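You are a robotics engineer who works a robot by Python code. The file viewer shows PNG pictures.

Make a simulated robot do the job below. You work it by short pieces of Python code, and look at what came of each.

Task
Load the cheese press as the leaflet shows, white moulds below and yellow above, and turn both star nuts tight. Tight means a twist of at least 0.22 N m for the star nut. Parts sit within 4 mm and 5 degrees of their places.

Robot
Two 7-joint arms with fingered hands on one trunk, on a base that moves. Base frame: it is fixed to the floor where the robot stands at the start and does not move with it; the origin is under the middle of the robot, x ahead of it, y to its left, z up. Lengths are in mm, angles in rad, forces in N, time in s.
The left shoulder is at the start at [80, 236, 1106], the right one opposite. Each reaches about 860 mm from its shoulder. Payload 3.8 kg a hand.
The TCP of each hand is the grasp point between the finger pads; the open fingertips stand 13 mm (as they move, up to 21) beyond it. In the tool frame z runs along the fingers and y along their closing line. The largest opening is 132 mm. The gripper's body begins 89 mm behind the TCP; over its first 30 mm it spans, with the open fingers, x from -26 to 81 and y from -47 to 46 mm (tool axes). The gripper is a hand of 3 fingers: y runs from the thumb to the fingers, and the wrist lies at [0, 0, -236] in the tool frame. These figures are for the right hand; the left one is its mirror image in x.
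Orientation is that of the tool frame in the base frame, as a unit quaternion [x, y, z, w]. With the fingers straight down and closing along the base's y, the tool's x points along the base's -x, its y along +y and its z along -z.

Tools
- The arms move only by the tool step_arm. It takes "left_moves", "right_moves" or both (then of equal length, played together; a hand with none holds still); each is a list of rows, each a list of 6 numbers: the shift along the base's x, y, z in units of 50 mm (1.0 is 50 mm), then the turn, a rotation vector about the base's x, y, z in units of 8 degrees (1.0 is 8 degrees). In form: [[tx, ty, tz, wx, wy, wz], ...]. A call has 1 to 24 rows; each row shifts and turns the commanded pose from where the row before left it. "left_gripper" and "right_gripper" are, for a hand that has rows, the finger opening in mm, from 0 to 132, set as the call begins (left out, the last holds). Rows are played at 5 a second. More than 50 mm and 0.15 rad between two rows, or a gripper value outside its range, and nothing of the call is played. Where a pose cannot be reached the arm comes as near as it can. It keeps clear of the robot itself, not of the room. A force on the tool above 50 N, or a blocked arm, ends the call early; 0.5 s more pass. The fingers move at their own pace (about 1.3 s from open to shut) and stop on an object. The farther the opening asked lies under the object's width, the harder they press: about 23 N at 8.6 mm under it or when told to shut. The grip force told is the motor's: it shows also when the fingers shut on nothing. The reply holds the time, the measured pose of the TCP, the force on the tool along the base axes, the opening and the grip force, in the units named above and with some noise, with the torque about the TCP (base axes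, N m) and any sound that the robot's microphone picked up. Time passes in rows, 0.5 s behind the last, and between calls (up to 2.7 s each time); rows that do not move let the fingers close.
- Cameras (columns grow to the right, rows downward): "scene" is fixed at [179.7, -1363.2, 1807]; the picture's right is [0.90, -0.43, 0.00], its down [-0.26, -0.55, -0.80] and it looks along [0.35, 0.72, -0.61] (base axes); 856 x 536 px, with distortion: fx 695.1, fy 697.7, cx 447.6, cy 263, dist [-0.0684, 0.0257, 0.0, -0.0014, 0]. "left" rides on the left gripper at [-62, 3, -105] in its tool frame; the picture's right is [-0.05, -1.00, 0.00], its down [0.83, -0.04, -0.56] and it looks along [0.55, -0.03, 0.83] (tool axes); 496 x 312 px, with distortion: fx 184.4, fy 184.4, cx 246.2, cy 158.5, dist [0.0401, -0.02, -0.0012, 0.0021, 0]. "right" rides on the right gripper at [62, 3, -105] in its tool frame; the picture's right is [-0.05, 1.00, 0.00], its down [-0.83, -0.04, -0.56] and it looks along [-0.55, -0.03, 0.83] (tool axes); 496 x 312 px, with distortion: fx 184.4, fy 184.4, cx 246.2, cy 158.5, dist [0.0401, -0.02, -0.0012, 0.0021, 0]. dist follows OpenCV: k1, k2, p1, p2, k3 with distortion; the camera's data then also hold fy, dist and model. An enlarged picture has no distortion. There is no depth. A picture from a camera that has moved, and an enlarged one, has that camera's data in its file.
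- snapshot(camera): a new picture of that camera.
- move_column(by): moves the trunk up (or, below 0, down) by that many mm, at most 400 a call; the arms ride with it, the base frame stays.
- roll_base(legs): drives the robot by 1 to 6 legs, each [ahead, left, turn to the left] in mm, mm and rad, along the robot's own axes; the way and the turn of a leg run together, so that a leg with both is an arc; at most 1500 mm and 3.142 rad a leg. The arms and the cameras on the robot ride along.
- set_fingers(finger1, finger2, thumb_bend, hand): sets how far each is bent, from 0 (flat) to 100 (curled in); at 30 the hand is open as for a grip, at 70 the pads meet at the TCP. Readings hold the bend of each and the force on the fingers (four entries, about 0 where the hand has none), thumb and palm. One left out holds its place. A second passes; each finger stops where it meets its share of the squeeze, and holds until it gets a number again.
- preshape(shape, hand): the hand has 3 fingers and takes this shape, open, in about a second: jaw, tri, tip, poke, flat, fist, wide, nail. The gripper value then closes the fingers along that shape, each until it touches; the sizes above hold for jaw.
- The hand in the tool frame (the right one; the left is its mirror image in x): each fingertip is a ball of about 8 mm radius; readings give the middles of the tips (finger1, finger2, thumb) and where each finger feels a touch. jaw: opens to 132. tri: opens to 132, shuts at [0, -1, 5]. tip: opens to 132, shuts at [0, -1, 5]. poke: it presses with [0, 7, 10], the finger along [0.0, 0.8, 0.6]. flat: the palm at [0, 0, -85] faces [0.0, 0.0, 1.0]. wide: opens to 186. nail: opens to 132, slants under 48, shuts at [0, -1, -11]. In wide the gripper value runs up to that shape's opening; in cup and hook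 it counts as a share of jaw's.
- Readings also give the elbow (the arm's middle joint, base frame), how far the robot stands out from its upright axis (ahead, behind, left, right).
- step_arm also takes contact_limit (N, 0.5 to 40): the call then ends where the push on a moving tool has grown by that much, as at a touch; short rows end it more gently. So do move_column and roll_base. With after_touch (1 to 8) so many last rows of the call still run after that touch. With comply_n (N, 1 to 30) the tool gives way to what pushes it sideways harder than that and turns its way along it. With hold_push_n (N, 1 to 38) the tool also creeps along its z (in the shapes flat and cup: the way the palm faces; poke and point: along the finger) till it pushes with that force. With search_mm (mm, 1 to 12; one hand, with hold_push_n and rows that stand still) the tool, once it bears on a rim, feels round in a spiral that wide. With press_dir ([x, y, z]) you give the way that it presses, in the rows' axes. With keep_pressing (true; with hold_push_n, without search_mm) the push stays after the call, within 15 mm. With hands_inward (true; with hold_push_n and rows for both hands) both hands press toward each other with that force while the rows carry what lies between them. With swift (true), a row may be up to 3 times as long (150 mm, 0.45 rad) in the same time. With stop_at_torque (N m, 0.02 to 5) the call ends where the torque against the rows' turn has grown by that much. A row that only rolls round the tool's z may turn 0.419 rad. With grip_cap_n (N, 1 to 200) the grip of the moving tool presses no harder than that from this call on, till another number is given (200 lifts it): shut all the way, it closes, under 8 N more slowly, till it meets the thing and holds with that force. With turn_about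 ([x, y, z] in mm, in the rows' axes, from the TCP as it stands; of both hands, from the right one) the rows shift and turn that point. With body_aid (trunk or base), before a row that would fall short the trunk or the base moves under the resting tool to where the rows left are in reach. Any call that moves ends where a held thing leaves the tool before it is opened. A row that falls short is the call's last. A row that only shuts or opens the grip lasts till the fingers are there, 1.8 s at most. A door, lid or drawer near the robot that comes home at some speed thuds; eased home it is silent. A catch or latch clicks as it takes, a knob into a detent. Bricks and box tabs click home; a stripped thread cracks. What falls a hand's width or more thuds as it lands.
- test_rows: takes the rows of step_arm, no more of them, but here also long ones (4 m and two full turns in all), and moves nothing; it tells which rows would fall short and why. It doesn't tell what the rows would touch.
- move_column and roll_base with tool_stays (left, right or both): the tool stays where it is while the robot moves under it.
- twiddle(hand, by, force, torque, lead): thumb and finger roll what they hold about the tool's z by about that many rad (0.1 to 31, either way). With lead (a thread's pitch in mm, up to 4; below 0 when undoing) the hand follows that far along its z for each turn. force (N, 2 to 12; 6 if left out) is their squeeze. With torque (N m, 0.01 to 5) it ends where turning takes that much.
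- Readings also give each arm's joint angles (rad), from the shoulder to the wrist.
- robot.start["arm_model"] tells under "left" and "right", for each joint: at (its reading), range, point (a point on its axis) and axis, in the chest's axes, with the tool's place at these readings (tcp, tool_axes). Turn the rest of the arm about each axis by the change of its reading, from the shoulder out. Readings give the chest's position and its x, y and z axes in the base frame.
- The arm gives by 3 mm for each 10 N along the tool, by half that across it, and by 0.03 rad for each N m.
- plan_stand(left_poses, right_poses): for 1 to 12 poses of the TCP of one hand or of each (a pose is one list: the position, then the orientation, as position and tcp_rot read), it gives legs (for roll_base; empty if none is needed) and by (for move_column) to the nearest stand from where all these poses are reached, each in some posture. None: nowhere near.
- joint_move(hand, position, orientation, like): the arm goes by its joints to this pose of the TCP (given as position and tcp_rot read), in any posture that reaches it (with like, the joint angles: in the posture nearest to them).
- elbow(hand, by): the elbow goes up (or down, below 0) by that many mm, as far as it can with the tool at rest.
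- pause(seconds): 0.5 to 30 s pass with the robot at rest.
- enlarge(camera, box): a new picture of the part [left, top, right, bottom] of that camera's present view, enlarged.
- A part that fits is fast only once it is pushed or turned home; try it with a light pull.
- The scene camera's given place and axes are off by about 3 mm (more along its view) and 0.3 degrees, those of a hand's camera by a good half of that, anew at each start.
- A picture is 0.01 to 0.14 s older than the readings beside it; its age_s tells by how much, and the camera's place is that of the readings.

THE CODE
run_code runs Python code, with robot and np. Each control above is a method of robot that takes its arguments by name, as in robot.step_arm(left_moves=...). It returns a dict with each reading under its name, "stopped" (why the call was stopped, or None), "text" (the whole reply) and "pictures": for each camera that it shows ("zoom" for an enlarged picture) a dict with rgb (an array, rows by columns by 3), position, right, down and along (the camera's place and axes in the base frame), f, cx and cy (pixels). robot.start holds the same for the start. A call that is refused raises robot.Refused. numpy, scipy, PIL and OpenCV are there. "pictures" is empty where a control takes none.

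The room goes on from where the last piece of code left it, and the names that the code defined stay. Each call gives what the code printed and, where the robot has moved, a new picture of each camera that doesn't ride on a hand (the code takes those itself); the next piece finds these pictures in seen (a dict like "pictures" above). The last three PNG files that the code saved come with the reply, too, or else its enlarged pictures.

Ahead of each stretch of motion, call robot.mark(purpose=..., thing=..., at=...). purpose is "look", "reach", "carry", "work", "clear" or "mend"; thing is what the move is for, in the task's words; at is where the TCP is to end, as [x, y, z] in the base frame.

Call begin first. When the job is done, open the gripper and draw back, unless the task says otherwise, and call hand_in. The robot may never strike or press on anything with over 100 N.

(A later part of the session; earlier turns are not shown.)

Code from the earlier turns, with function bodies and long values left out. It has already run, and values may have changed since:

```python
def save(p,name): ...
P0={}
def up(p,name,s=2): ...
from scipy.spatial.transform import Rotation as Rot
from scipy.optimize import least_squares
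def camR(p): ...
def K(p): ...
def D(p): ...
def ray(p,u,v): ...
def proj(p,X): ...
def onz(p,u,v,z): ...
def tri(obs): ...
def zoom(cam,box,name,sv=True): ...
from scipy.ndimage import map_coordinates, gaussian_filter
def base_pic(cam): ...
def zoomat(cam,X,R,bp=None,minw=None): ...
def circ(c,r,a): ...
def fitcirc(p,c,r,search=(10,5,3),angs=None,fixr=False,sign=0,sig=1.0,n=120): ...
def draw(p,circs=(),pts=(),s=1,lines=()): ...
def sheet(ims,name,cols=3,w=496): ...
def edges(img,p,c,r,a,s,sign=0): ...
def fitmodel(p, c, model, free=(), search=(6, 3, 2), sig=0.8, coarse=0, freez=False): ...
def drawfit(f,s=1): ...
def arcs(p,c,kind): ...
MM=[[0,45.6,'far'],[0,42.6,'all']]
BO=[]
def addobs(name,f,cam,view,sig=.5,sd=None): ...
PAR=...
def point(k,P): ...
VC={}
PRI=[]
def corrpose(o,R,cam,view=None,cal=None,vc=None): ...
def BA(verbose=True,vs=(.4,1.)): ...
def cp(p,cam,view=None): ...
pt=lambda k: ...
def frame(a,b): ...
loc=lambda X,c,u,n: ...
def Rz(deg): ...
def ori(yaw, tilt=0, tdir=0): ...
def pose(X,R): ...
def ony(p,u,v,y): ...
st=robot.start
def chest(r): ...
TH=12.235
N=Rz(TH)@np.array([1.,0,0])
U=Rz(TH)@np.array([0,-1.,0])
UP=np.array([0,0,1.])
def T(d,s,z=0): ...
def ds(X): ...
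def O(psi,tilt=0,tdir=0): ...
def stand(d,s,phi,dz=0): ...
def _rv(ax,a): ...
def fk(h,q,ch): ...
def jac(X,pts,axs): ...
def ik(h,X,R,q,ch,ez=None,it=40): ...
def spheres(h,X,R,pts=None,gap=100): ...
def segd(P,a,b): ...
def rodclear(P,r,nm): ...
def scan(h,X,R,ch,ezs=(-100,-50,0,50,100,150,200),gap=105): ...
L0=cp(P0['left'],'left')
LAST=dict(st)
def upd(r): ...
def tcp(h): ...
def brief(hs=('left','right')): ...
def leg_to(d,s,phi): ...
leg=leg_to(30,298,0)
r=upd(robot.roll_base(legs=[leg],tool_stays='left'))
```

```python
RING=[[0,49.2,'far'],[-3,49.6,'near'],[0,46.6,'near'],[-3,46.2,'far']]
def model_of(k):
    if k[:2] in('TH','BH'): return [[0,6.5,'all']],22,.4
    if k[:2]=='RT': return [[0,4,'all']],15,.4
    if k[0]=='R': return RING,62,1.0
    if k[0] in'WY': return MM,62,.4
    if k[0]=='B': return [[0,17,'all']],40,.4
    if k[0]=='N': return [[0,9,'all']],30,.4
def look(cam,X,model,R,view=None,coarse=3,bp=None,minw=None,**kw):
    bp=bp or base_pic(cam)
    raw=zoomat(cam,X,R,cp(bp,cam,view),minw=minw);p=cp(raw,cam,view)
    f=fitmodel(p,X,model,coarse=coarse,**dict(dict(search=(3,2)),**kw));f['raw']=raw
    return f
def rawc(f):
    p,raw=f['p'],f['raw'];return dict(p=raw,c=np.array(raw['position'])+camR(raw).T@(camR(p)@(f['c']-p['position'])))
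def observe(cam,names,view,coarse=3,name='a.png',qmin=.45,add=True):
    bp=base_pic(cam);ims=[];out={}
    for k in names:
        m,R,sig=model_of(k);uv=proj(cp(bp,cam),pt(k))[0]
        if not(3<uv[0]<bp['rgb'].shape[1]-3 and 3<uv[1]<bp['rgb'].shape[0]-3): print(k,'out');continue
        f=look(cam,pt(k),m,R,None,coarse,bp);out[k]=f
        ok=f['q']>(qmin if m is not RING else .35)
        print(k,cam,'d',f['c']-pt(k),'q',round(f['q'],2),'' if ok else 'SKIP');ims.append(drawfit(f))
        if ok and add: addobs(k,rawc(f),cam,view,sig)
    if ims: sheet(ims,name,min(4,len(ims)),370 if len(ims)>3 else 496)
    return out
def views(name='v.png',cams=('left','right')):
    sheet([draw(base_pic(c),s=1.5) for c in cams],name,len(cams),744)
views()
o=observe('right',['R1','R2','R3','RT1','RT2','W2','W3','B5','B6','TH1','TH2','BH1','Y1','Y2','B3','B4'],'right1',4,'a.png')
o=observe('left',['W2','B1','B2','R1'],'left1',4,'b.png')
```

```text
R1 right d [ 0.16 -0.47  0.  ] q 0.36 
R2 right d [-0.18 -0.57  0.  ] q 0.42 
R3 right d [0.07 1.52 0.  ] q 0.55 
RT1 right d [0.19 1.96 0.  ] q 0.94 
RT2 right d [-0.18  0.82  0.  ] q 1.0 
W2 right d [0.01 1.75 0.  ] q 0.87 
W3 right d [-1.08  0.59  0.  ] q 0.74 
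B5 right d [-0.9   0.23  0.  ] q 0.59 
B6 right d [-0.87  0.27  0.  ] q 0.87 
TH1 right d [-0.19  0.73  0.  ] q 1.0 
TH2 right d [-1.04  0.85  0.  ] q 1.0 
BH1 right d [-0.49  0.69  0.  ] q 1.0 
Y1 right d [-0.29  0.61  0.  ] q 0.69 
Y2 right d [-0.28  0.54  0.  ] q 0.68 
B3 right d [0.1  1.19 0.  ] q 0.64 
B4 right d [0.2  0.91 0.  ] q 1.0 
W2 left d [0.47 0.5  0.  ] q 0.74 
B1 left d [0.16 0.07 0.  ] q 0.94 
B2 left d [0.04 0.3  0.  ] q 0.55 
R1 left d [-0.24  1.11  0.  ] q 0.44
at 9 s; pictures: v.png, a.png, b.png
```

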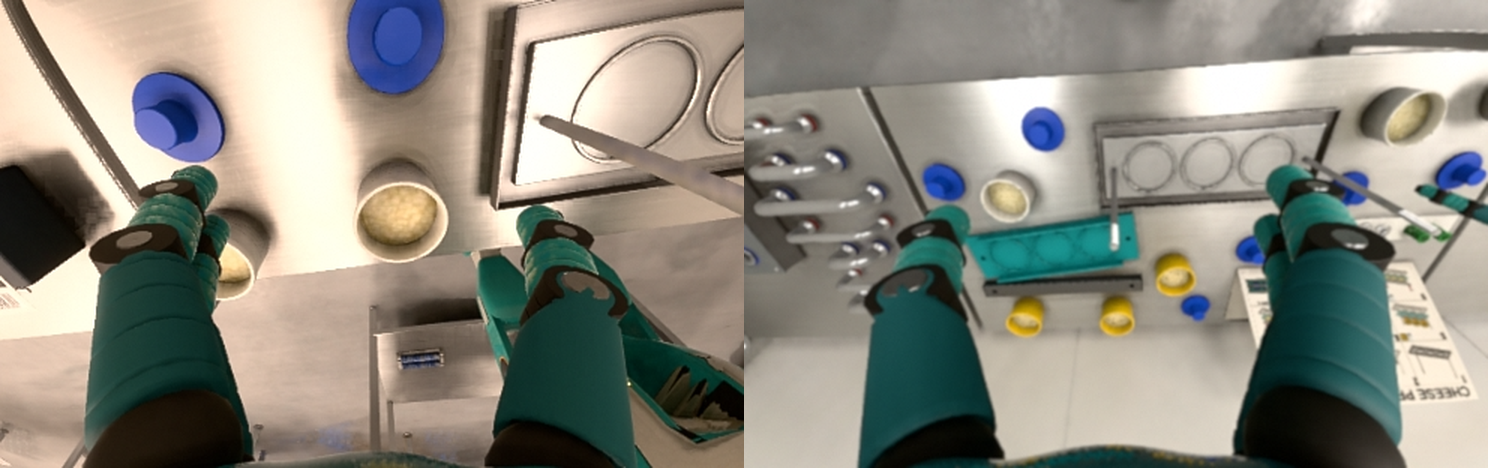

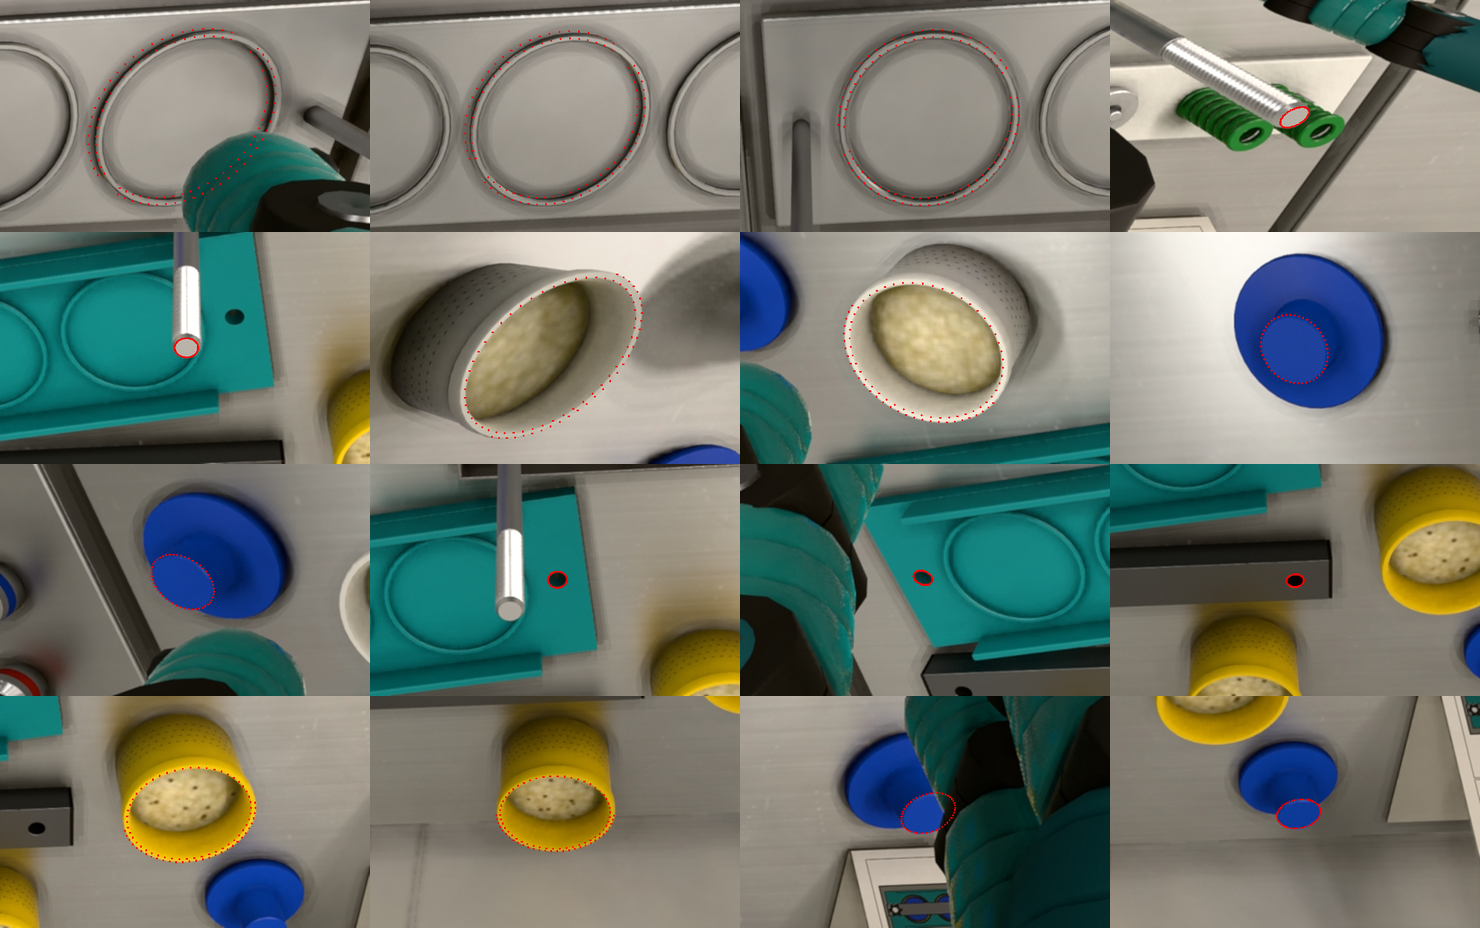

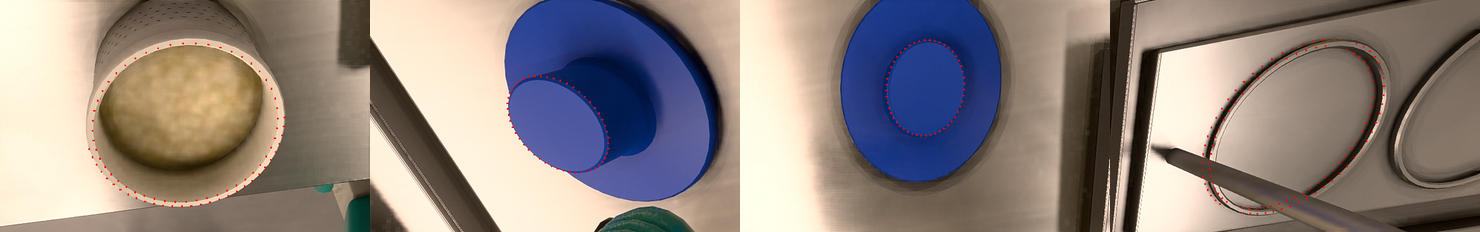

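```python
BO[:]=[b for b in BO if b[0] not in('R1','R2','R3')]
PRI.append(lambda P:(P['rsp']-110)/.1)
BA(1);print(VC)
MOUNT={'left':[],'right':[]}
def mountlog(h,p=None):
    p=p or base_pic(h);X,R=tcp(h)
    MOUNT[h].append((R.T@(np.array(p['position'])-X),camR(p)@R))
    return MOUNT[h][-1]
for h in('left','right'):
    X=np.array(st[h+'_position']);R=Rot.from_quat(st[h+'_tcp_rot']).as_matrix();p=P0[h]
    MOUNT[h].append((R.T@(np.array(p['position'])-X),camR(p)@R))
    mountlog(h)
    for m in MOUNT[h]:print(h,m[0],np.round(m[1].ravel(),4).tolist())
f=look('scene',pt('W3'),[[0,45.3,'far'],[0,42.3,'all'],[-59.5,44,'near'],[-28.5,42.3,np.pi+np.linspace(-1,1,40)]],62,free=[(0,1),(1,1),(2,0),(2,1),(3,0)],coarse=0);print([np.round(m[:2],2) for m in f['model']])
f=look('scene',pt('Y3'),[[0,45.3,'far'],[0,42.3,'all'],[-59.5,44,'near'],[-28.5,42.3,np.pi+np.linspace(-1,1,40)]],62,free=[(0,1),(1,1),(2,0),(2,1),(3,0)],coarse=0,search=(6,3,2));print([np.round(m[:2],2) for m in f['model']])
f=look('scene',pt('B6'),[[0,17,'all'],[-34,39.7,BA],[-39,39.5,'near']],55,free=[(0,1),(1,1),(1,0),(2,0)],coarse=0) if False else None
```

```text
{'px': (540.8, 1.3), 'py': (-187.2, 1.3), 'pyaw': (-1.3569, 0.0), 'pz': (826.5, 1.6), 'rtz': (1087.7, 1.5), 'rsp': (110.0, 0.1), 'pl': (196.9, 0.6), 'pw': (59.3, 0.5), 'zW': (861.6, 1.6), 'zB': (842.4, 1.6), 'zT': (811.4, 1.6), 'zBar': (823.2, 1.6), 'zN': (838.1, 1.7)}
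{'scene': array([-0.67,  0.45,  0.17, -1.72,  5.09,  0.18]), 'left': array([ 0.23, -0.25,  0.86, -0.07, -0.02, -2.09]), 'right': array([-0.05,  0.1 , -1.38, -1.06, -1.15,  0.77])}
[('PFR', 'scene0', 2.2, 0.0)]
{'right0': array([-0.05,  0.15,  0.11, -0.7 , -0.34,  0.11]), 'left0': array([ 0.03,  0.08, -0.12,  0.01,  0.12,  0.26]), 'right1': array([ 0.07, -0.14, -0.07,  0.57,  0.35, -0.25]), 'left1': array([-0.03, -0.09,  0.09,  0.12, -0.11, -0.07])}
left [ -61.11    3.48 -105.7 ] [-0.0501, -0.9987, -0.0005, 0.8302, -0.0414, -0.5559, 0.5552, -0.0283, 0.8313]
left [ -60.71    3.67 -104.51] [-0.0495, -0.9988, 0.0002, 0.8306, -0.0413, -0.5553, 0.5547, -0.0273, 0.8316]
right [  62.1    2.7 -102.1] [-0.0511, 0.9987, 0.0007, -0.8304, -0.0421, -0.5555, -0.5548, -0.029, 0.8315]
right [  61.88    4.83 -103.8 ] [-0.0519, 0.9987, 0.0017, -0.8312, -0.0422, -0.5544, -0.5535, -0.0302, 0.8323]
[array([ 0.  , 45.26]), array([ 0.  , 42.36]), array([-59.16,  43.89]), array([-28.86,  42.3 ])]
[array([ 0.  , 45.23]), array([ 0.  , 42.36]), array([-59.1 ,  43.89]), array([-28.57,  42.3 ])]
at 9 s; pictures: 127_zoom.png, 129_zoom.png
```

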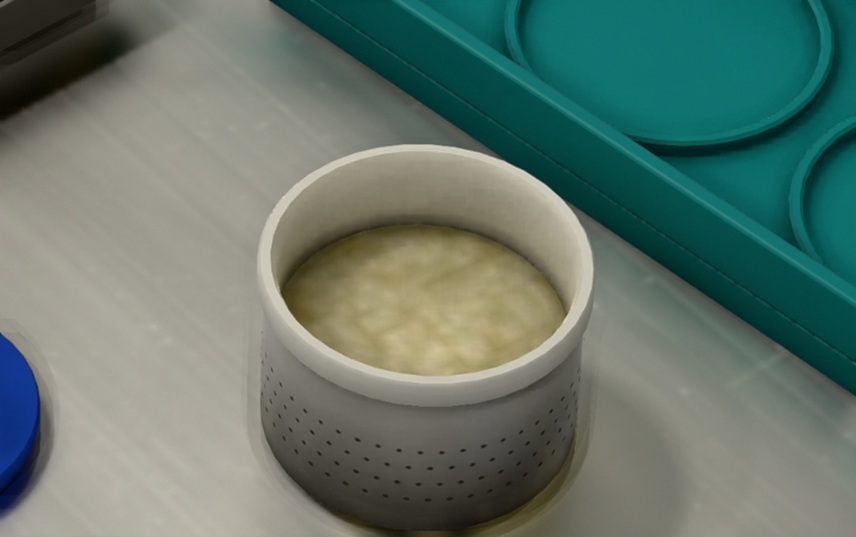

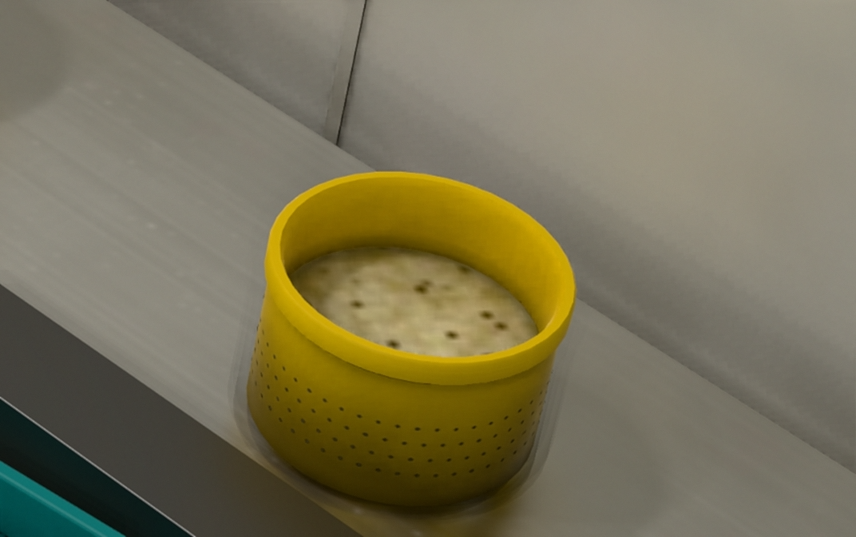

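```python
MM=[[0,45.25,'far'],[0,42.35,'all']]
ZT=801.5
OBJ={}
def setcyl(k,X,r,z0,z1): OBJ[k]=('c',np.array(X[:2]),r,z0,z1)
def setbox(k,c,u,n,half): OBJ[k]=('b',np.array(c,float),np.array([u,n,np.cross(u,n)]),np.array(half,float))
for k in['W1','W2','W3','Y1','Y2','Y3']: setcyl(k,pt(k),45.3,ZT,ZT+60)
for k in['B1','B2','B3','B4','B5','B6']: setcyl(k,pt(k),17,ZT,ZT+41);setcyl(k+'d',pt(k),40,ZT,ZT+8)
for i in'12': setcyl('rod'+i,pt('RT'+i),5,ZT,PAR['rtz'])
tc,tu,tn=frame(pt('TH1'),pt('TH2'));bc,bu,bn=frame(pt('BH1'),pt('BH2'));pc,pu,pn=frame(pt('RB1'),pt('RB2'))
setbox('tray',[tc[0],tc[1],ZT+15],tu,tn,[200,64,15]);setbox('bar',[bc[0],bc[1],ZT+11],bu,bn,[207,20,11]);setbox('press',[pc[0],pc[1],815],pu,pn,[220,82,15])
setbox('table',T(655,300,ZT-20),U,N,[900,327,20]);setbox('board',T(673,-55,825),U,N,[190,30,26]);setbox('wall',T(1100,300,1000),U,N,[2000,100,1000])
S0=cp(P0['scene'],'scene')
def ond(p,u,v,ax,val):
    o,d=ray(p,u,v);return o+d*(val-o@ax)/(d@ax)
LT=ond(S0,486,113,U,176);LB=T(778,176,ZT);print('leaflet top',ds(LT),ds(ond(S0,390,66,U,-244)))
v=(LT-LB);L=np.linalg.norm(v);setbox('leaflet',(LT+LB)/2-U*210,U,v/L,[210,L/2,4])
def sdf(P,o):
    if o[0]=='c':
        q=np.stack([np.linalg.norm(P[:,:2]-o[1],axis=1)-o[2],np.abs(P[:,2]-(o[3]+o[4])/2)-(o[4]-o[3])/2],1)
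    else: q=np.abs((P-o[1])@o[2].T)-o[3]
    return np.linalg.norm(np.maximum(q,0),axis=1)+np.minimum(q.max(1),0)
def mkpath(h,wps,Rs=None,v=36,w=.13,rr=60,start=None,n=None,ease=True):
    # wps: positions after the start; Rs: list of (fraction of the way, rotation)
    X0,R0=start or tcp(h);W=[X0]+[np.array(x,float) for x in wps];pts=[W[0]]
    for a,b,c in zip(W,W[1:],W[2:]):
        la,lc=np.linalg.norm(b-a),np.linalg.norm(c-b);p=b+(a-b)/la*min(rr,la*(.5 if a is not W[0] else .7));q=b+(c-b)/lc*min(rr,lc*(.5 if c is not W[-1] else .7))
        pts+=[(1-t)**2*p+2*t*(1-t)*b+t*t*q for t in np.linspace(0,1,12)]
    pts=np.array(pts+[W[-1]]);s=np.r_[0,np.cumsum(np.linalg.norm(np.diff(pts,axis=0),axis=1)+1e-9)];f=np.linspace(0,1,400)
    P=np.stack([np.interp(f*s[-1],s,pts[:,k]) for k in range(3)],1)
    if Rs is None: Rs=[(1,R0)]
    if isinstance(Rs,np.ndarray): Rs=[(1,Rs)]
    Rs=[(0,R0)]+list(Rs)
    if Rs[-1][0]<1: Rs.append((1,Rs[-1][1]))
    from scipy.spatial.transform import Slerp
    sl=Slerp([a for a,_ in Rs],Rot.from_matrix([b for _,b in Rs]));RR=sl(f)
    dt=np.hypot(np.linalg.norm(np.diff(P,axis=0),axis=1)/v,0);dw=(RR[1:]*RR[:-1].inv()).magnitude()/w
    t=np.r_[0,np.cumsum(np.maximum(dt,dw)+1e-9)]
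    n=n or int(np.ceil(t[-1]+(1.5 if ease else 0)-1e-6));n=max(n,1)
    sp=np.ones(n)
    if ease and n>=3: sp[0]=.55;sp[-1]=.35;sp[-2]=.7 if n>3 else 1
    ff=np.interp(np.cumsum(sp)/sp.sum()*t[-1],t,f).clip(0,1)
    return [(np.array([np.interp(x,f,P[:,k]) for k in range(3)]),sl(x).as_matrix()) for x in ff]
def torows(h,poses,start=None):
    X,R=start or tcp(h);out=[]
    for x,r in poses:
        out.append([float(a) for a in np.r_[(x-X)/50,Rot.from_matrix(r@R.T).as_rotvec()/np.radians(8)]]);X,R=x,r
    return out
def check(h,poses,gap=None,held=None,skip=(),test=True,q=None,ch=None,other=True):
    q=np.array(LAST[h+'_joint angles']) if q is None else q;ch=ch or chest(LAST);gap=gap or LAST[h+'_finger_gap'];res={};mx=0
    oh='left' if h=='right' else 'right';OP,Or,_=spheres(oh,*tcp(oh),fk(oh,LAST[oh+'_joint angles'],chest(LAST))[2],LAST[oh+'_finger_gap'])
    for i,(X,R) in enumerate(poses):
        q,e,pts=ik(h,X,R,q,ch);mx=max(mx,e);P,r,nm=spheres(h,X,R,pts,gap)
        if held is not None: P=np.vstack([P,X+held[0]@R.T]);r=np.r_[r,held[1]];nm=nm+['held']*len(held[1])
        for k,o in OBJ.items():
            if k in skip: continue
            c=sdf(P,o)-r;j=c.argmin()
            if c[j]<res.get(k,(1e9,))[0]: res[k]=(round(float(c[j])),nm[j],i)
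        if other:
            c=(np.linalg.norm(P[:,None]-OP[None],axis=2)-r[:,None]-Or[None]).min()
            if c<res.get('arm',(1e9,))[0]: res['arm']=(round(float(c)),'',i)
    print(h,len(poses),'rows; ikerr',round(mx,1),'q',q,'elbow',ds(pts[3]),'|',sorted([(v[0],k,v[1],v[2]) for k,v in res.items() if v[0]<45])[:7])
    if test and len(poses)<=24: print('  ',robot.test_rows(**{h+'_moves':torows(h,poses)})['text'].split('\n')[0])
    return q
def go(h,poses,grip=None,show=True,**kw):
    rows=torows(h,poses)
    for i in range(0,len(rows),24):
        a={h+'_moves':rows[i:i+24]}
        if grip is not None and i==0:a[h+'_gripper']=float(grip)
        r=upd(robot.step_arm(**a,**kw))
        if r['stopped']:break
    post(r,h,show);return r
def post(r,h,show=True):
    global LR
    LR=r
    extra={k:v for k,v in r.items() if k not in st and k!='pictures'}
    if extra: print('EXTRA',extra)
    mountlog(h,r['pictures'].get(h) if r['pictures'] else None)
    if show: brief((h,))
def grip(h,g,n=1,show=True,**kw):
    r=upd(robot.step_arm(**{h+'_moves':[[0]*6]*n,h+'_gripper':float(g)},**kw));post(r,h,show);return r
def mark(p,t,X): robot.mark(purpose=p,thing=t,at=[round(float(x),1) for x in X])
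def ringpts(r,z,n=16,rad=3): return np.array([[ (r-rad)*np.cos(a),(r-rad)*np.sin(a),z] for a in np.linspace(0,2*np.pi,n,endpoint=False)]),np.full(n,rad)
def joinh(*hs): return np.vstack([a for a,_ in hs]),np.concatenate([b for _,b in hs])
HM=joinh(ringpts(45,43,24),ringpts(45,15,24),ringpts(45,-11,24))
Xg=pt('W2')-[0,0,14]
pa=mkpath('left',[Xg+[0,0,75],Xg+[0,0,45]],O(0))
q=check('left',pa,112)
pb=mkpath('left',[Xg],start=pa[-1]);q=check('left',pb,112,q=q,test=False)
Xp=pt('R3')-[0,0,3]+[0,0,46]
pcar=mkpath('left',[Xg+[0,0,65],T(375,118,Xg[2]+70),T(440,330,Xg[2]+70),Xp+[0,0,45],Xp+[0,0,22]],[(.1,O(0)),(.85,O(60))],start=pb[-1]);q=check('left',pcar,88,HM,skip=('W2','table'),q=q,test=False)
```

```text
leaflet top [ 928.35  176.   1069.02] [ 926.04 -244.   1060.98]
left 6 rows; ikerr 0.0 q [ 1.    1.39 -0.97  2.01 -1.66  1.43 -0.72] elbow [ 206.29 -221.79 1172.13] | [(24, 'W2', 'dist', 5)]
   every row is in reach
left 3 rows; ikerr 0.0 q [ 0.94  1.34 -1.02  1.97 -1.75  1.37 -0.72] elbow [ 208.93 -218.41 1149.93] | [(8, 'W2', 'dist', 2), (28, 'press', 'dist', 2), (33, 'table', 'dist', 2)]
left 16 rows; ikerr 0.0 q [ 1.51  0.16 -1.14  1.15 -1.85  1.62  0.72] elbow [ 366.92  134.6  1124.79] | [(17, 'rod1', 'cam', 6), (19, 'press', 'held', 15), (20, 'rod2', 'held', 15)]
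at 9 s; pictures: scene
```

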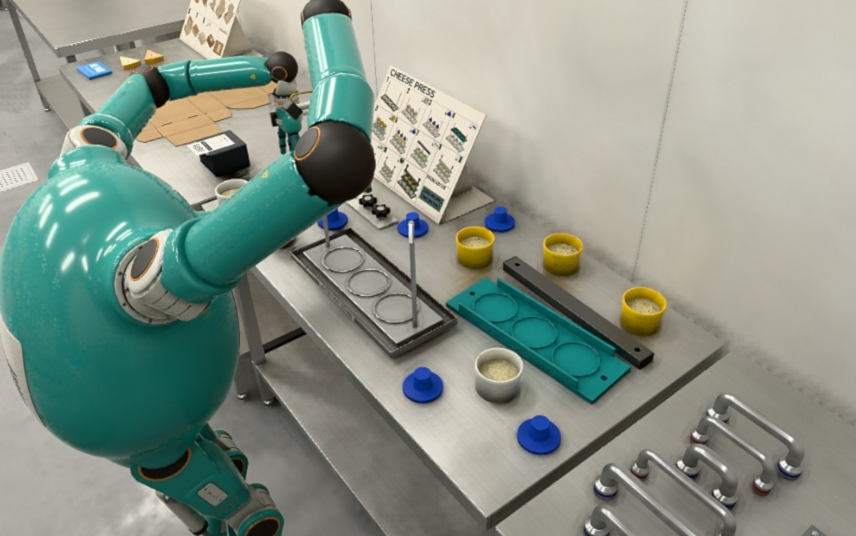

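```python
pa=mkpath('left',[Xg+[0,0,85],Xg],[(.6,O(10))],v=30)
check('left',pa,112)
mark('reach','white mould',Xg)
go('left',pa,112)
print(Xg,LR['pictures'].keys())
f=look('left',pt('W2'),MM,62,freez=True,search=(6,3,2));print(f['c'],f['c']-pt('W2'),f['q'])
drawfit(f,2).save('a.png');views()
```

```text
left 8 rows; ikerr 0.0 q [ 0.94  1.34 -1.02  1.97 -1.75  1.36 -0.55] elbow [ 208.99 -218.4  1150.13] | [(8, 'W2', 'dist', 7), (28, 'press', 'dist', 7), (33, 'table', 'dist', 7)]
   every row is in reach
EXTRA {"left joints allow a turn about the tool's z of": [2.443, -3.84]}
t 10.6 stopped None base [94.0, -292.0, 0.209] chest [78.6, -293.2, 1181.4]
left [408.4 109.3 846.3] ds [422.29 -20.27 846.3 ] F [1.0, -0.3, -0.4] M [0.0, -0.01, -0.02] gap 110.9 grip 0.1 
   q [0.932, 1.335, -1.009, 1.967, -1.758, 1.372, -0.557] elbow [ 207.64 -219.07 1147.8 ] rod (78, 'prox1')
[408.65 108.77 847.64] dict_keys([])
[409.27 108.79 861.81] [0.62 0.02 0.17] 0.96875
at 11 s; pictures: scene, a.png, v.png
```

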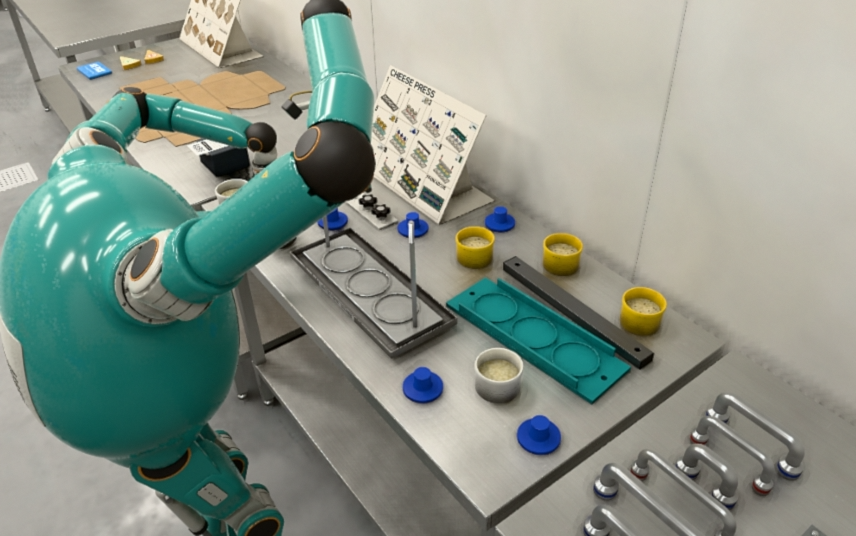

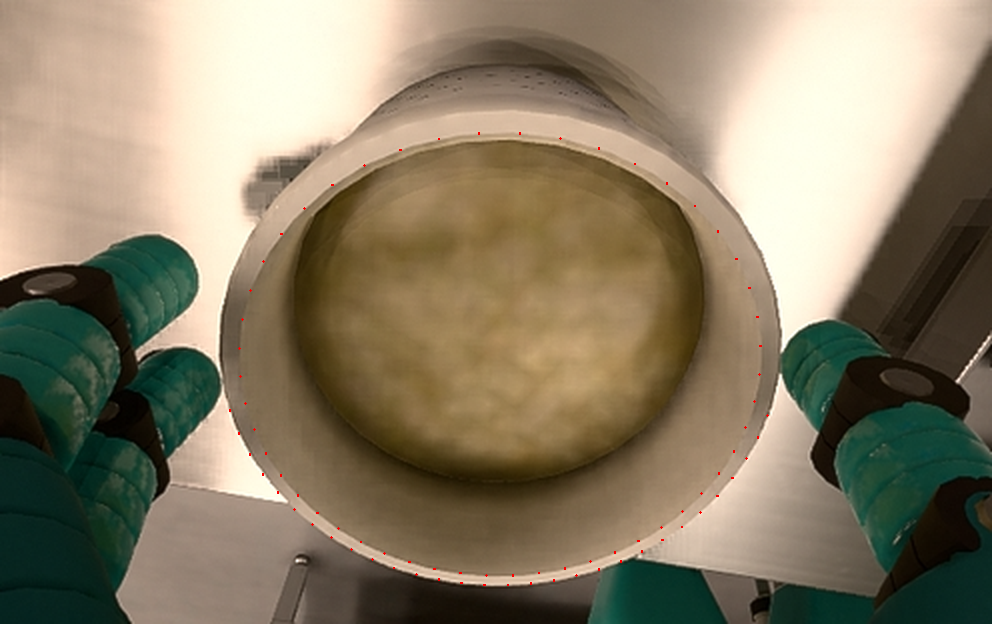

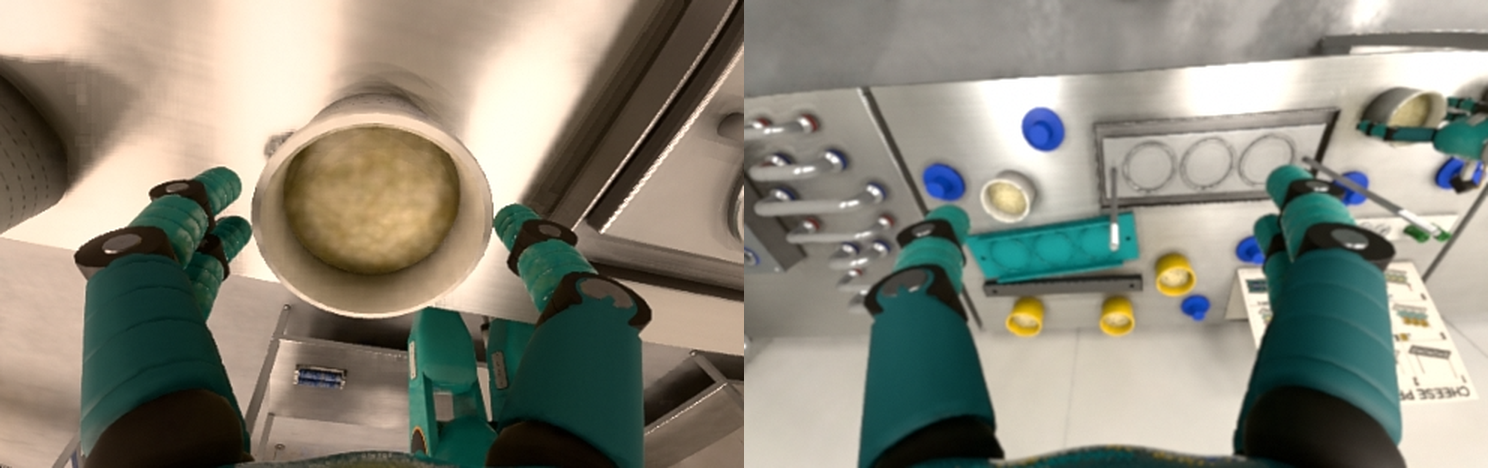

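```python
addobs('W2',rawc(f),'left','left2',.3,.7)
grip('left',60,grip_cap_n=15)
print(LAST['left_fingertips'],LAST['left_finger forces'])
def inhand(h,f):
    X,R=tcp(h);return R.T@(f['c']-X)
X,R=tcp('left');f=look('left',X+[0,0,15],MM,62,freez=True,search=(6,3,2));off=inhand('left',f);print(f['c'],off,f['q'])
Xp=pt('R3')-[0,0,3]+[0,0,60]-O(60)@off
pcar=mkpath('left',[Xg+[0,0,65],T(345,100,Xg[2]+70),T(420,320,Xg[2]+75),Xp+[0,0,45],Xp+[0,0,16]],[(.08,O(10)),(.7,O(60))])
q=check('left',pcar,88,HM,skip=('W2','table'))
```

```text
EXTRA {'left_mean force': [0.2, 0.12, 0.07], 'left_touch': [[-10.5, 41.6, 5.2], [10.8, 41.0, 4.7], [0.9, -47.0, 4.1]], 'right_mean force': [0.06, -0.03, -0.06], "left joints allow a turn about the tool's z of": [2.443, -3.84]}
t 12.1 stopped None base [94.0, -292.0, 0.209] chest [78.6, -293.1, 1181.4]
left [408.2 109.5 846.4] ds [422.13 -20.51 846.4 ] F [0.6, -0.1, 0.3] M [0.07, 0.02, -0.01] gap 80.1 grip 15.8 
   q [0.934, 1.335, -1.009, 1.967, -1.758, 1.374, -0.555] elbow [ 207.45 -216.76 1144.6 ] rod (86, 'prox1')
[[-12.1, 47.4, 4.9], [12.6, 46.9, 5.2], [-0.8, -53.4, 4.2]] [6.9, 9.0, 0.1, 0.0, 15.7, 0.0]
[408.41 106.52 861.84] [  0.91  -2.81 -15.44] 0.70625
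left 17 rows; ikerr 0.0 q [ 1.5   0.16 -1.15  1.16 -1.85  1.6   0.73] elbow [ 366.55  131.64 1121.74] | [(11, 'press', 'held', 16), (22, 'rod2', 'held', 16)]
   every row is in reach
at 12 s; pictures: scene, 143_zoom.png
```

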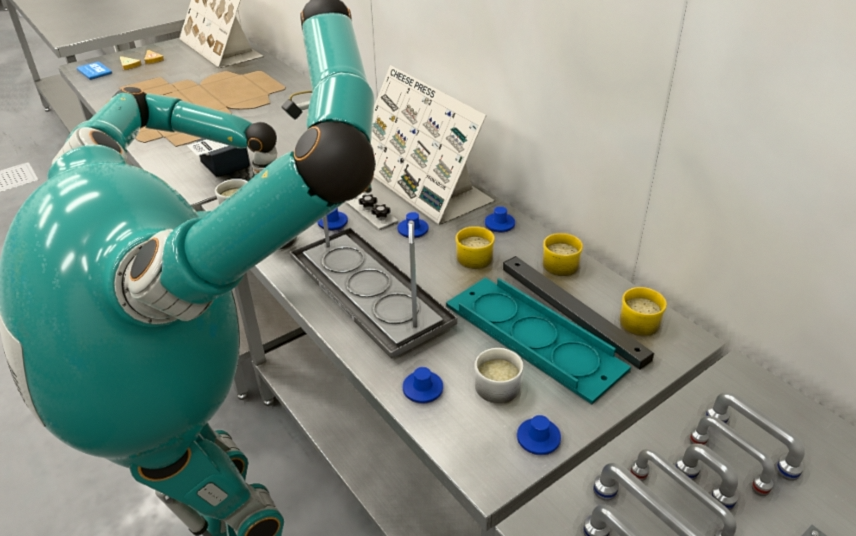

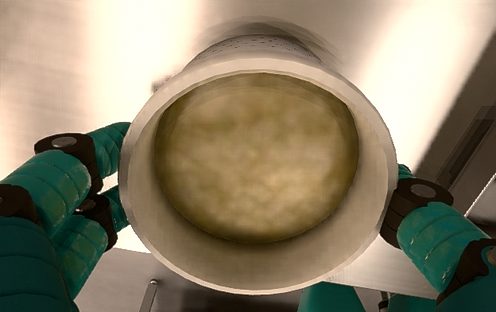

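```python
mark('carry','white mould',Xp)
go('left',pcar)
X,R=tcp('left');Xm=X+R@off
def tiltfit(cam,c,model,R_,n0=UP,search=(5,3,2),bp=None,coarse=0,fixz=False):
    # circle model with a free axis direction and a free centre
    f=look(cam,c,model,R_,coarse=coarse,search=search,freez=not fixz,bp=bp);p=f['p'];c=f['c'];w=np.zeros(2)
    img=gaussian_filter(np.asarray(p['rgb'],float),(.8,.8,0))
    def rp(c,w):
        Q=Rot.from_rotvec([w[0],w[1],0]).as_matrix();R=camR(p)@Q
        return dict(p,position=c+Q.T@(p['position']-c),right=R[0],down=R[1],along=R[2])
    for s in search:
        pp=rp(c,w);dat=[edges(img,pp,c+[0,0,m[0]],m[1],arcs(pp,c,m[2]),s) for m in model]
        def res(q):
            cc=np.array([q[0],q[1],c[2] if fixz else q[2]]);pp=rp(cc,q[3:]*.01)
            return np.concatenate([((proj(pp,circ(cc+[0,0,m[0]],m[1],a))-E)*n).sum(1) for m,(E,n,a) in zip(model,dat) if len(a)])
        sol=least_squares(res,np.r_[c,w*100],loss='cauchy',f_scale=.5);c=np.array([sol.x[0],sol.x[1],c[2] if fixz else sol.x[2]]);w=sol.x[3:]*.01
    e=res(sol.x);tot=sum(len(arcs(p,c,m[2])) for m in model)
    return dict(c=c,n=Rot.from_rotvec([w[0],w[1],0]).as_matrix()[:,2],model=model,q=(np.abs(e)<.8).sum()/tot,p=rp(c,w),raw=f['raw'])
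f=tiltfit('left',Xm,MM,62);print('hand',f['c'],f['n']*57.3,f['q'],'vs ring',f['c']-pt('R3'))
fs=look('scene',f['c'],MM,80,coarse=3);print('scene',fs['c']-pt('R3'),fs['q'])
fr=look('right',f['c'],MM,80,coarse=3);print('right',fr['c']-pt('R3'),fr['q'])
im=drawfit(fs);sheet([drawfit(f),draw(fs['p'],[(pt('R3'),46),(fs['c']-[0,0,59.5],44)]),drawfit(fr)],'a.png',2,744);views()
```

```text
EXTRA {'left_touch': [[-10.4, 42.4, 4.8], [11.1, 40.2, 5.3], [1.0, -47.0, 4.7]], "left joints allow a turn about the tool's z of": [3.665, -2.618]}
t 15.9 stopped None base [94.0, -292.0, 0.209] chest [77.3, -294.1, 1181.2]
left [ 561.5 -292.4  887.8] ds [486.78 404.75 887.8 ] F [0.7, 0.5, -3.7] M [0.0, 0.0, -0.01] gap 79.3 grip 15.2 
   q [1.515, 0.171, -1.164, 1.161, -1.833, 1.595, 0.735] elbow [ 365.7   131.69 1124.6 ] rod (24, 'box2')
hand [ 565.24 -293.8   902.9 ] [-0.41  0.   57.3 ] 0.76875 vs ring [ 1.06  0.87 73.36]
scene [-1.69 -0.09 73.36] 0.6375
right [-1.54  2.28 73.36] 0.375
at 16 s; pictures: scene, a.png, v.png
```

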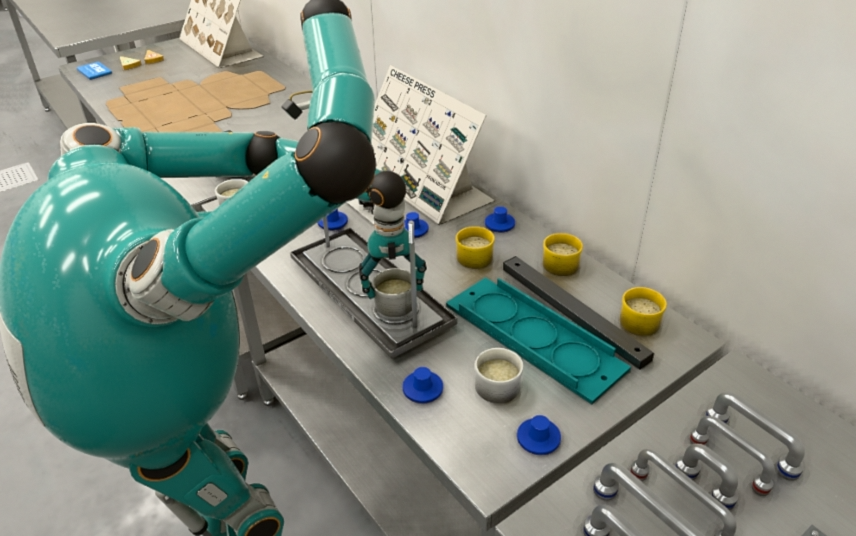

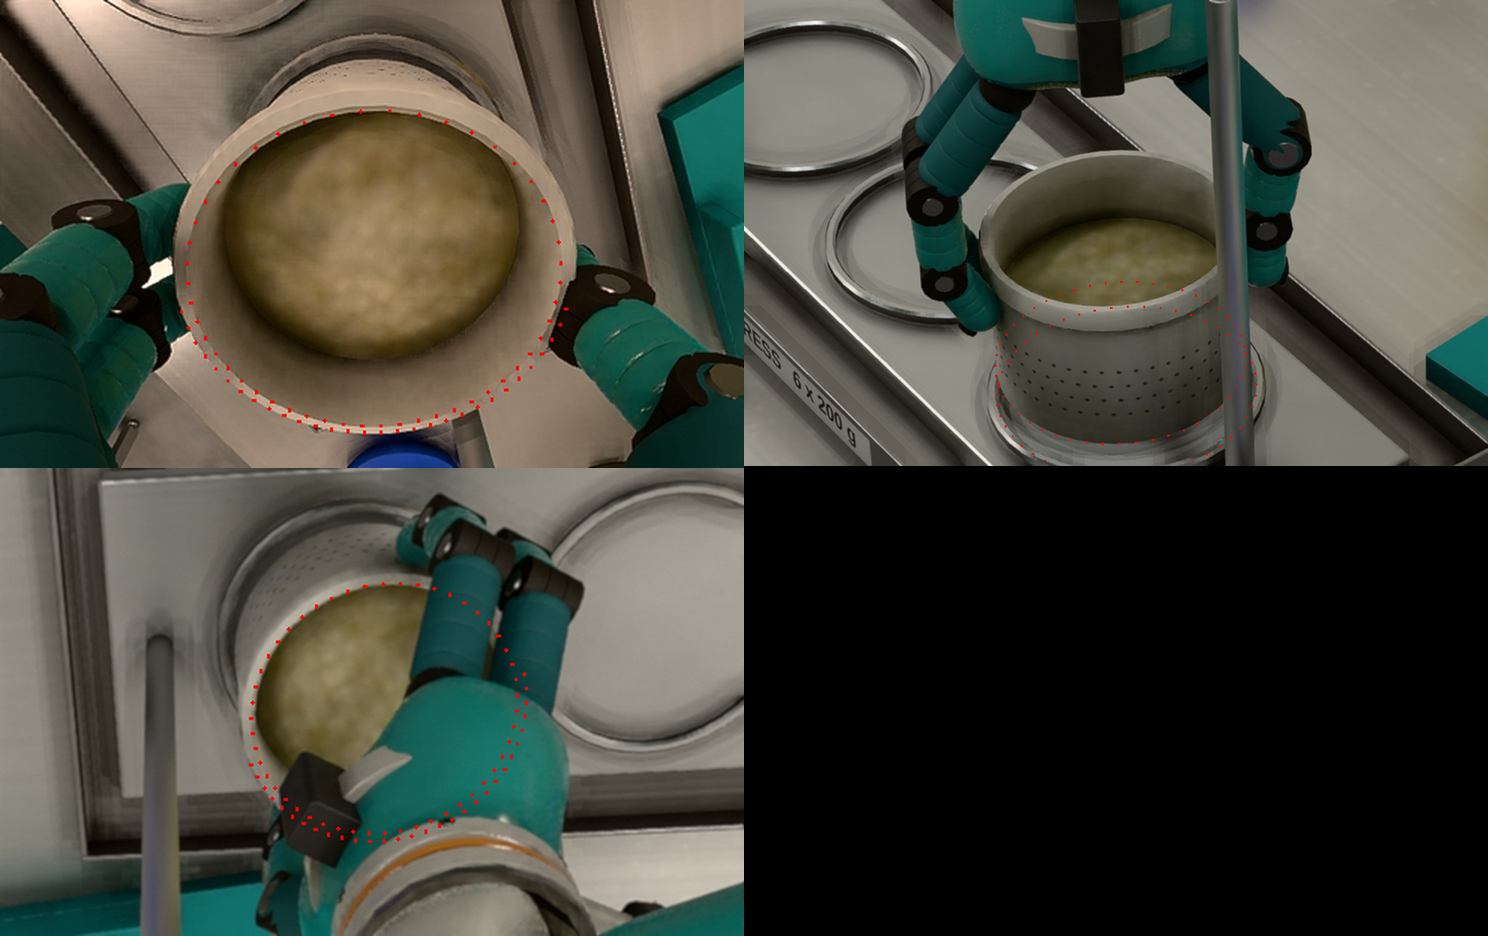

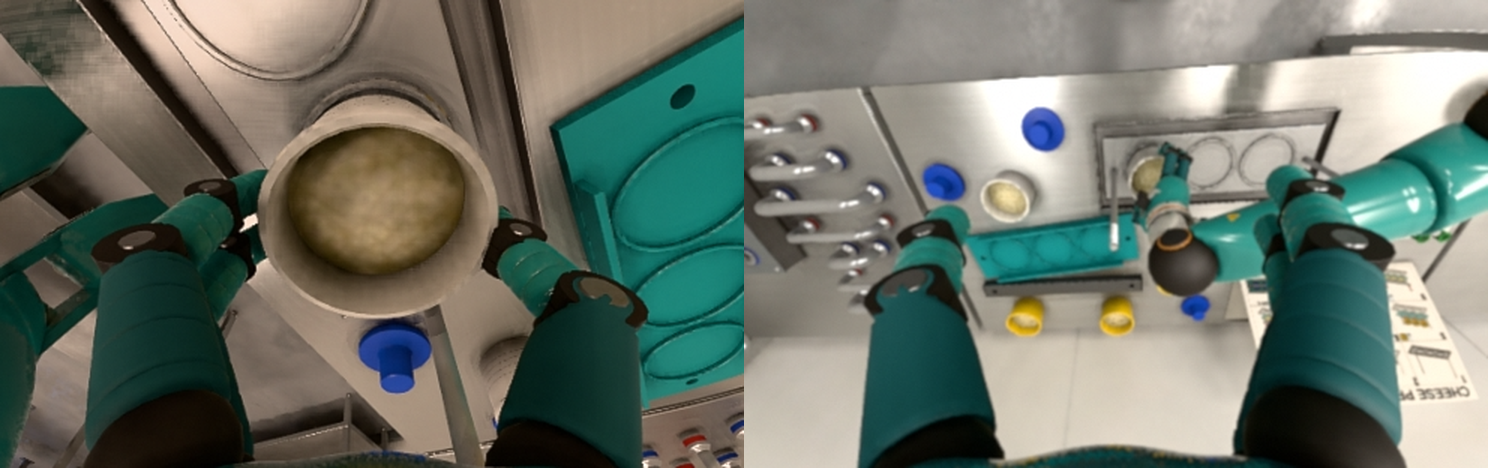

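```python
def freept(k,X): PAR[k+'x'],PAR[k+'y'],PAR[k+'z']=map(float,X)
freept('M1',f['c'])
fl=look('left',f['c'],MM,62,freez=True,search=(4,2))
addobs('M1',rawc(fl),'left','left3',.3,.7);addobs('M1',rawc(fs),'scene','scene0',.3);addobs('M1',rawc(fr),'right','right1',.8)
o=observe('left',['TH1','B5','TH2'],'left3',6,'b.png')
BA(1);print(VC);print(pt('M1')-pt('R3'))
print([m[0] for m in MOUNT['left']])
```

```text
TH1 left d [3.44 0.22 0.  ] q 0.91 
B5 left d [ 2.64 -1.7   0.  ] q 0.66 
TH2 left d [ 5.08 -2.41  0.  ] q 1.0 
{'px': (542.1, 0.7), 'py': (-185.8, 0.7), 'pyaw': (-1.3563, 0.0), 'pz': (826.5, 1.6), 'rtz': (1087.7, 1.5), 'rsp': (110.0, 0.1), 'pl': (196.9, 0.6), 'pw': (59.3, 0.5), 'zW': (861.6, 1.5), 'zB': (842.4, 1.5), 'zT': (811.3, 1.6), 'zBar': (823.2, 1.6), 'zN': (838.1, 1.6)}
{'scene': array([ 0.31, -0.55,  1.41, -1.84,  5.3 ,  0.66]), 'left': array([-0.82, -1.16,  0.62, -0.96,  1.15, -1.99]), 'right': array([ 0.89,  1.13, -0.57, -0.74, -1.74,  1.18])}
[('PFR', 'scene0', 2.1, 0.0), ('M1', 'right1', 1.2, 0.0)]
{'right0': array([-0.11,  0.24,  0.11, -0.81, -0.43,  0.  ]), 'left0': array([ 0.05,  0.06, -0.05,  0.04,  0.12,  0.18]), 'right1': array([ 0.19, -0.16, -0.06,  0.63,  0.49, -0.22]), 'left1': array([-0.03, -0.11,  0.14,  0.11, -0.13, -0.13]), 'left2': array([ 0.08, -0.07,  0.02,  0.04,  0.04, -0.04]), 'left3': array([-0.18,  0.03, -0.16, -0.15, -0.15,  0.24])}
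[-1.28  0.8  72.77]
[array([ -61.11,    3.48, -105.7 ]), array([ -60.71,    3.67, -104.51]), array([ -60.71,    3.57, -105.42]), array([ -60.86,    3.24, -105.67]), array([ -61.01,    2.19, -105.28])]
at 16 s; pictures: b.png
```

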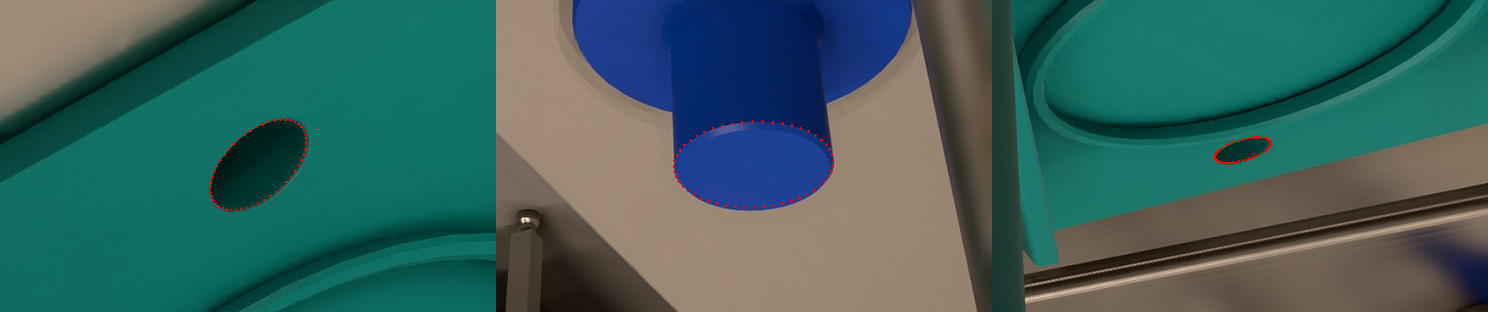

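```python
def down(h,dxy,steps,lim=4,**kw):
    rows=[[0,0,-s/50,0,0,0] for s in steps];rows[0][0]=float(dxy[0]/50);rows[0][1]=float(dxy[1]/50)
    r=upd(robot.step_arm(**{h+'_moves':rows},contact_limit=lim,**kw));post(r,h);return r
e=pt('R3')-pt('M1')
down('left',e,[5,5,3,2,1.5,1,1],4)
X,R=tcp('left');f=tiltfit('left',X+R@off,MM,62);print('hand',f['c'],f['n']*57.3,f['q'],'vs ring',f['c']-pt('R3'))
fs=look('scene',f['c'],MM,90,coarse=3);print('scene',fs['c']-pt('R3'),fs['q']);draw(fs['p']).save('a.png')
```

```text
EXTRA {'left_touch': [[-10.2, 42.3, 5.2], [10.9, 40.5, 5.6], [0.9, -46.8, 4.1]], "left joints allow a turn about the tool's z of": [3.665, -2.618], 'stopped in row 5 (left hand)': "the force on the tool changed by as much as was asked; the commanded pose now lies on the row's line, as far along as the tool got"}
t 17.4 stopped stopped in row 5 (left hand): the force on the tool changed by as much as was asked; the commanded pose now lies on the row's line, as far along as the tool got base [94.0, -292.0, 0.209] chest [77.2, -294.1, 1181.1]
left [ 562.  -294.   876.1] ds [486.93 406.42 876.1 ] F [-0.1, 0.9, -2.0] M [-0.01, 0.01, 0.04] gap 79.0 grip 15.0 
   q [1.503, 0.157, -1.178, 1.134, -1.841, 1.574, 0.723] elbow [ 364.38  133.04 1119.9 ] rod (22, 'box2')
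hand [ 565.54 -296.42  889.81] [ 0.89  0.82 57.29] 0.43125 vs ring [ 0.01 -3.11 60.32]
scene [ 0.12  0.16 60.32] 0.7625
at 17 s; pictures: scene, a.png
```

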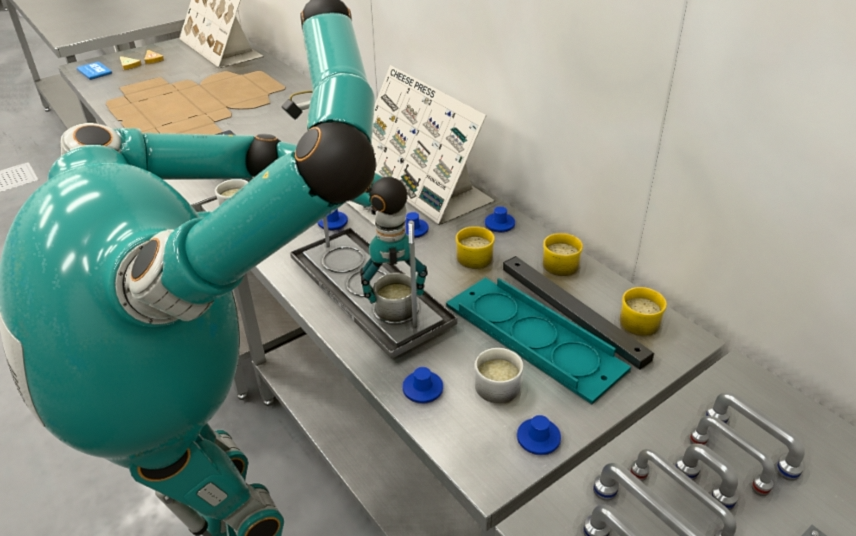

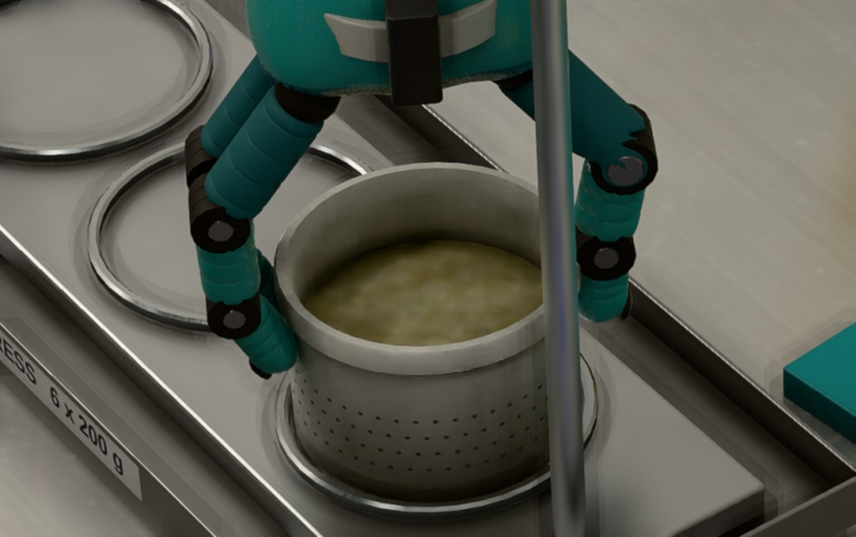

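```python
X,R=tcp('left');c0=pt('M1')+[1.3,-.8,-12]
f=tiltfit('left',c0,MM,62,coarse=2,search=(4,3,2));print('hand',f['c'],f['n']*57.3,f['q'],'vs ring',f['c']-pt('R3'))
fl=look('left',c0,MM,62,coarse=3,freez=True);print(fl['c']-pt('R3'),fl['q'])
fs=look('scene',fl['c'],MM,62,coarse=3);print('scene',fs['c']-pt('R3'),fs['q'])
pl=cp(zoomat('left',pt('R3')+R@np.array([-35,0,0]),35),'left');pr=cp(zoomat('right',pt('R3'),62),'right');ps=cp(zoomat('scene',pt('R3'),55,minw=70),'scene')
sheet([drawfit(fl,2),draw(pl,[(pt('R3'),46),(pt('R3'),49.5)],s=2),draw(pr,[(pt('R3'),46),(pt('R3'),49.5)],s=2),draw(ps,[(pt('R3'),46),(pt('R3'),49.5)])],'a.png',2,744)
```

```text
hand [ 564.42 -293.16  890.2 ] [-0.27  0.5  57.3 ] 0.93125 vs ring [-1.12  0.16 60.71]
[-1.01  0.02 60.84] 0.85
scene [-0.1  -0.55 60.84] 0.70625
at 17 s; pictures: a.png
```

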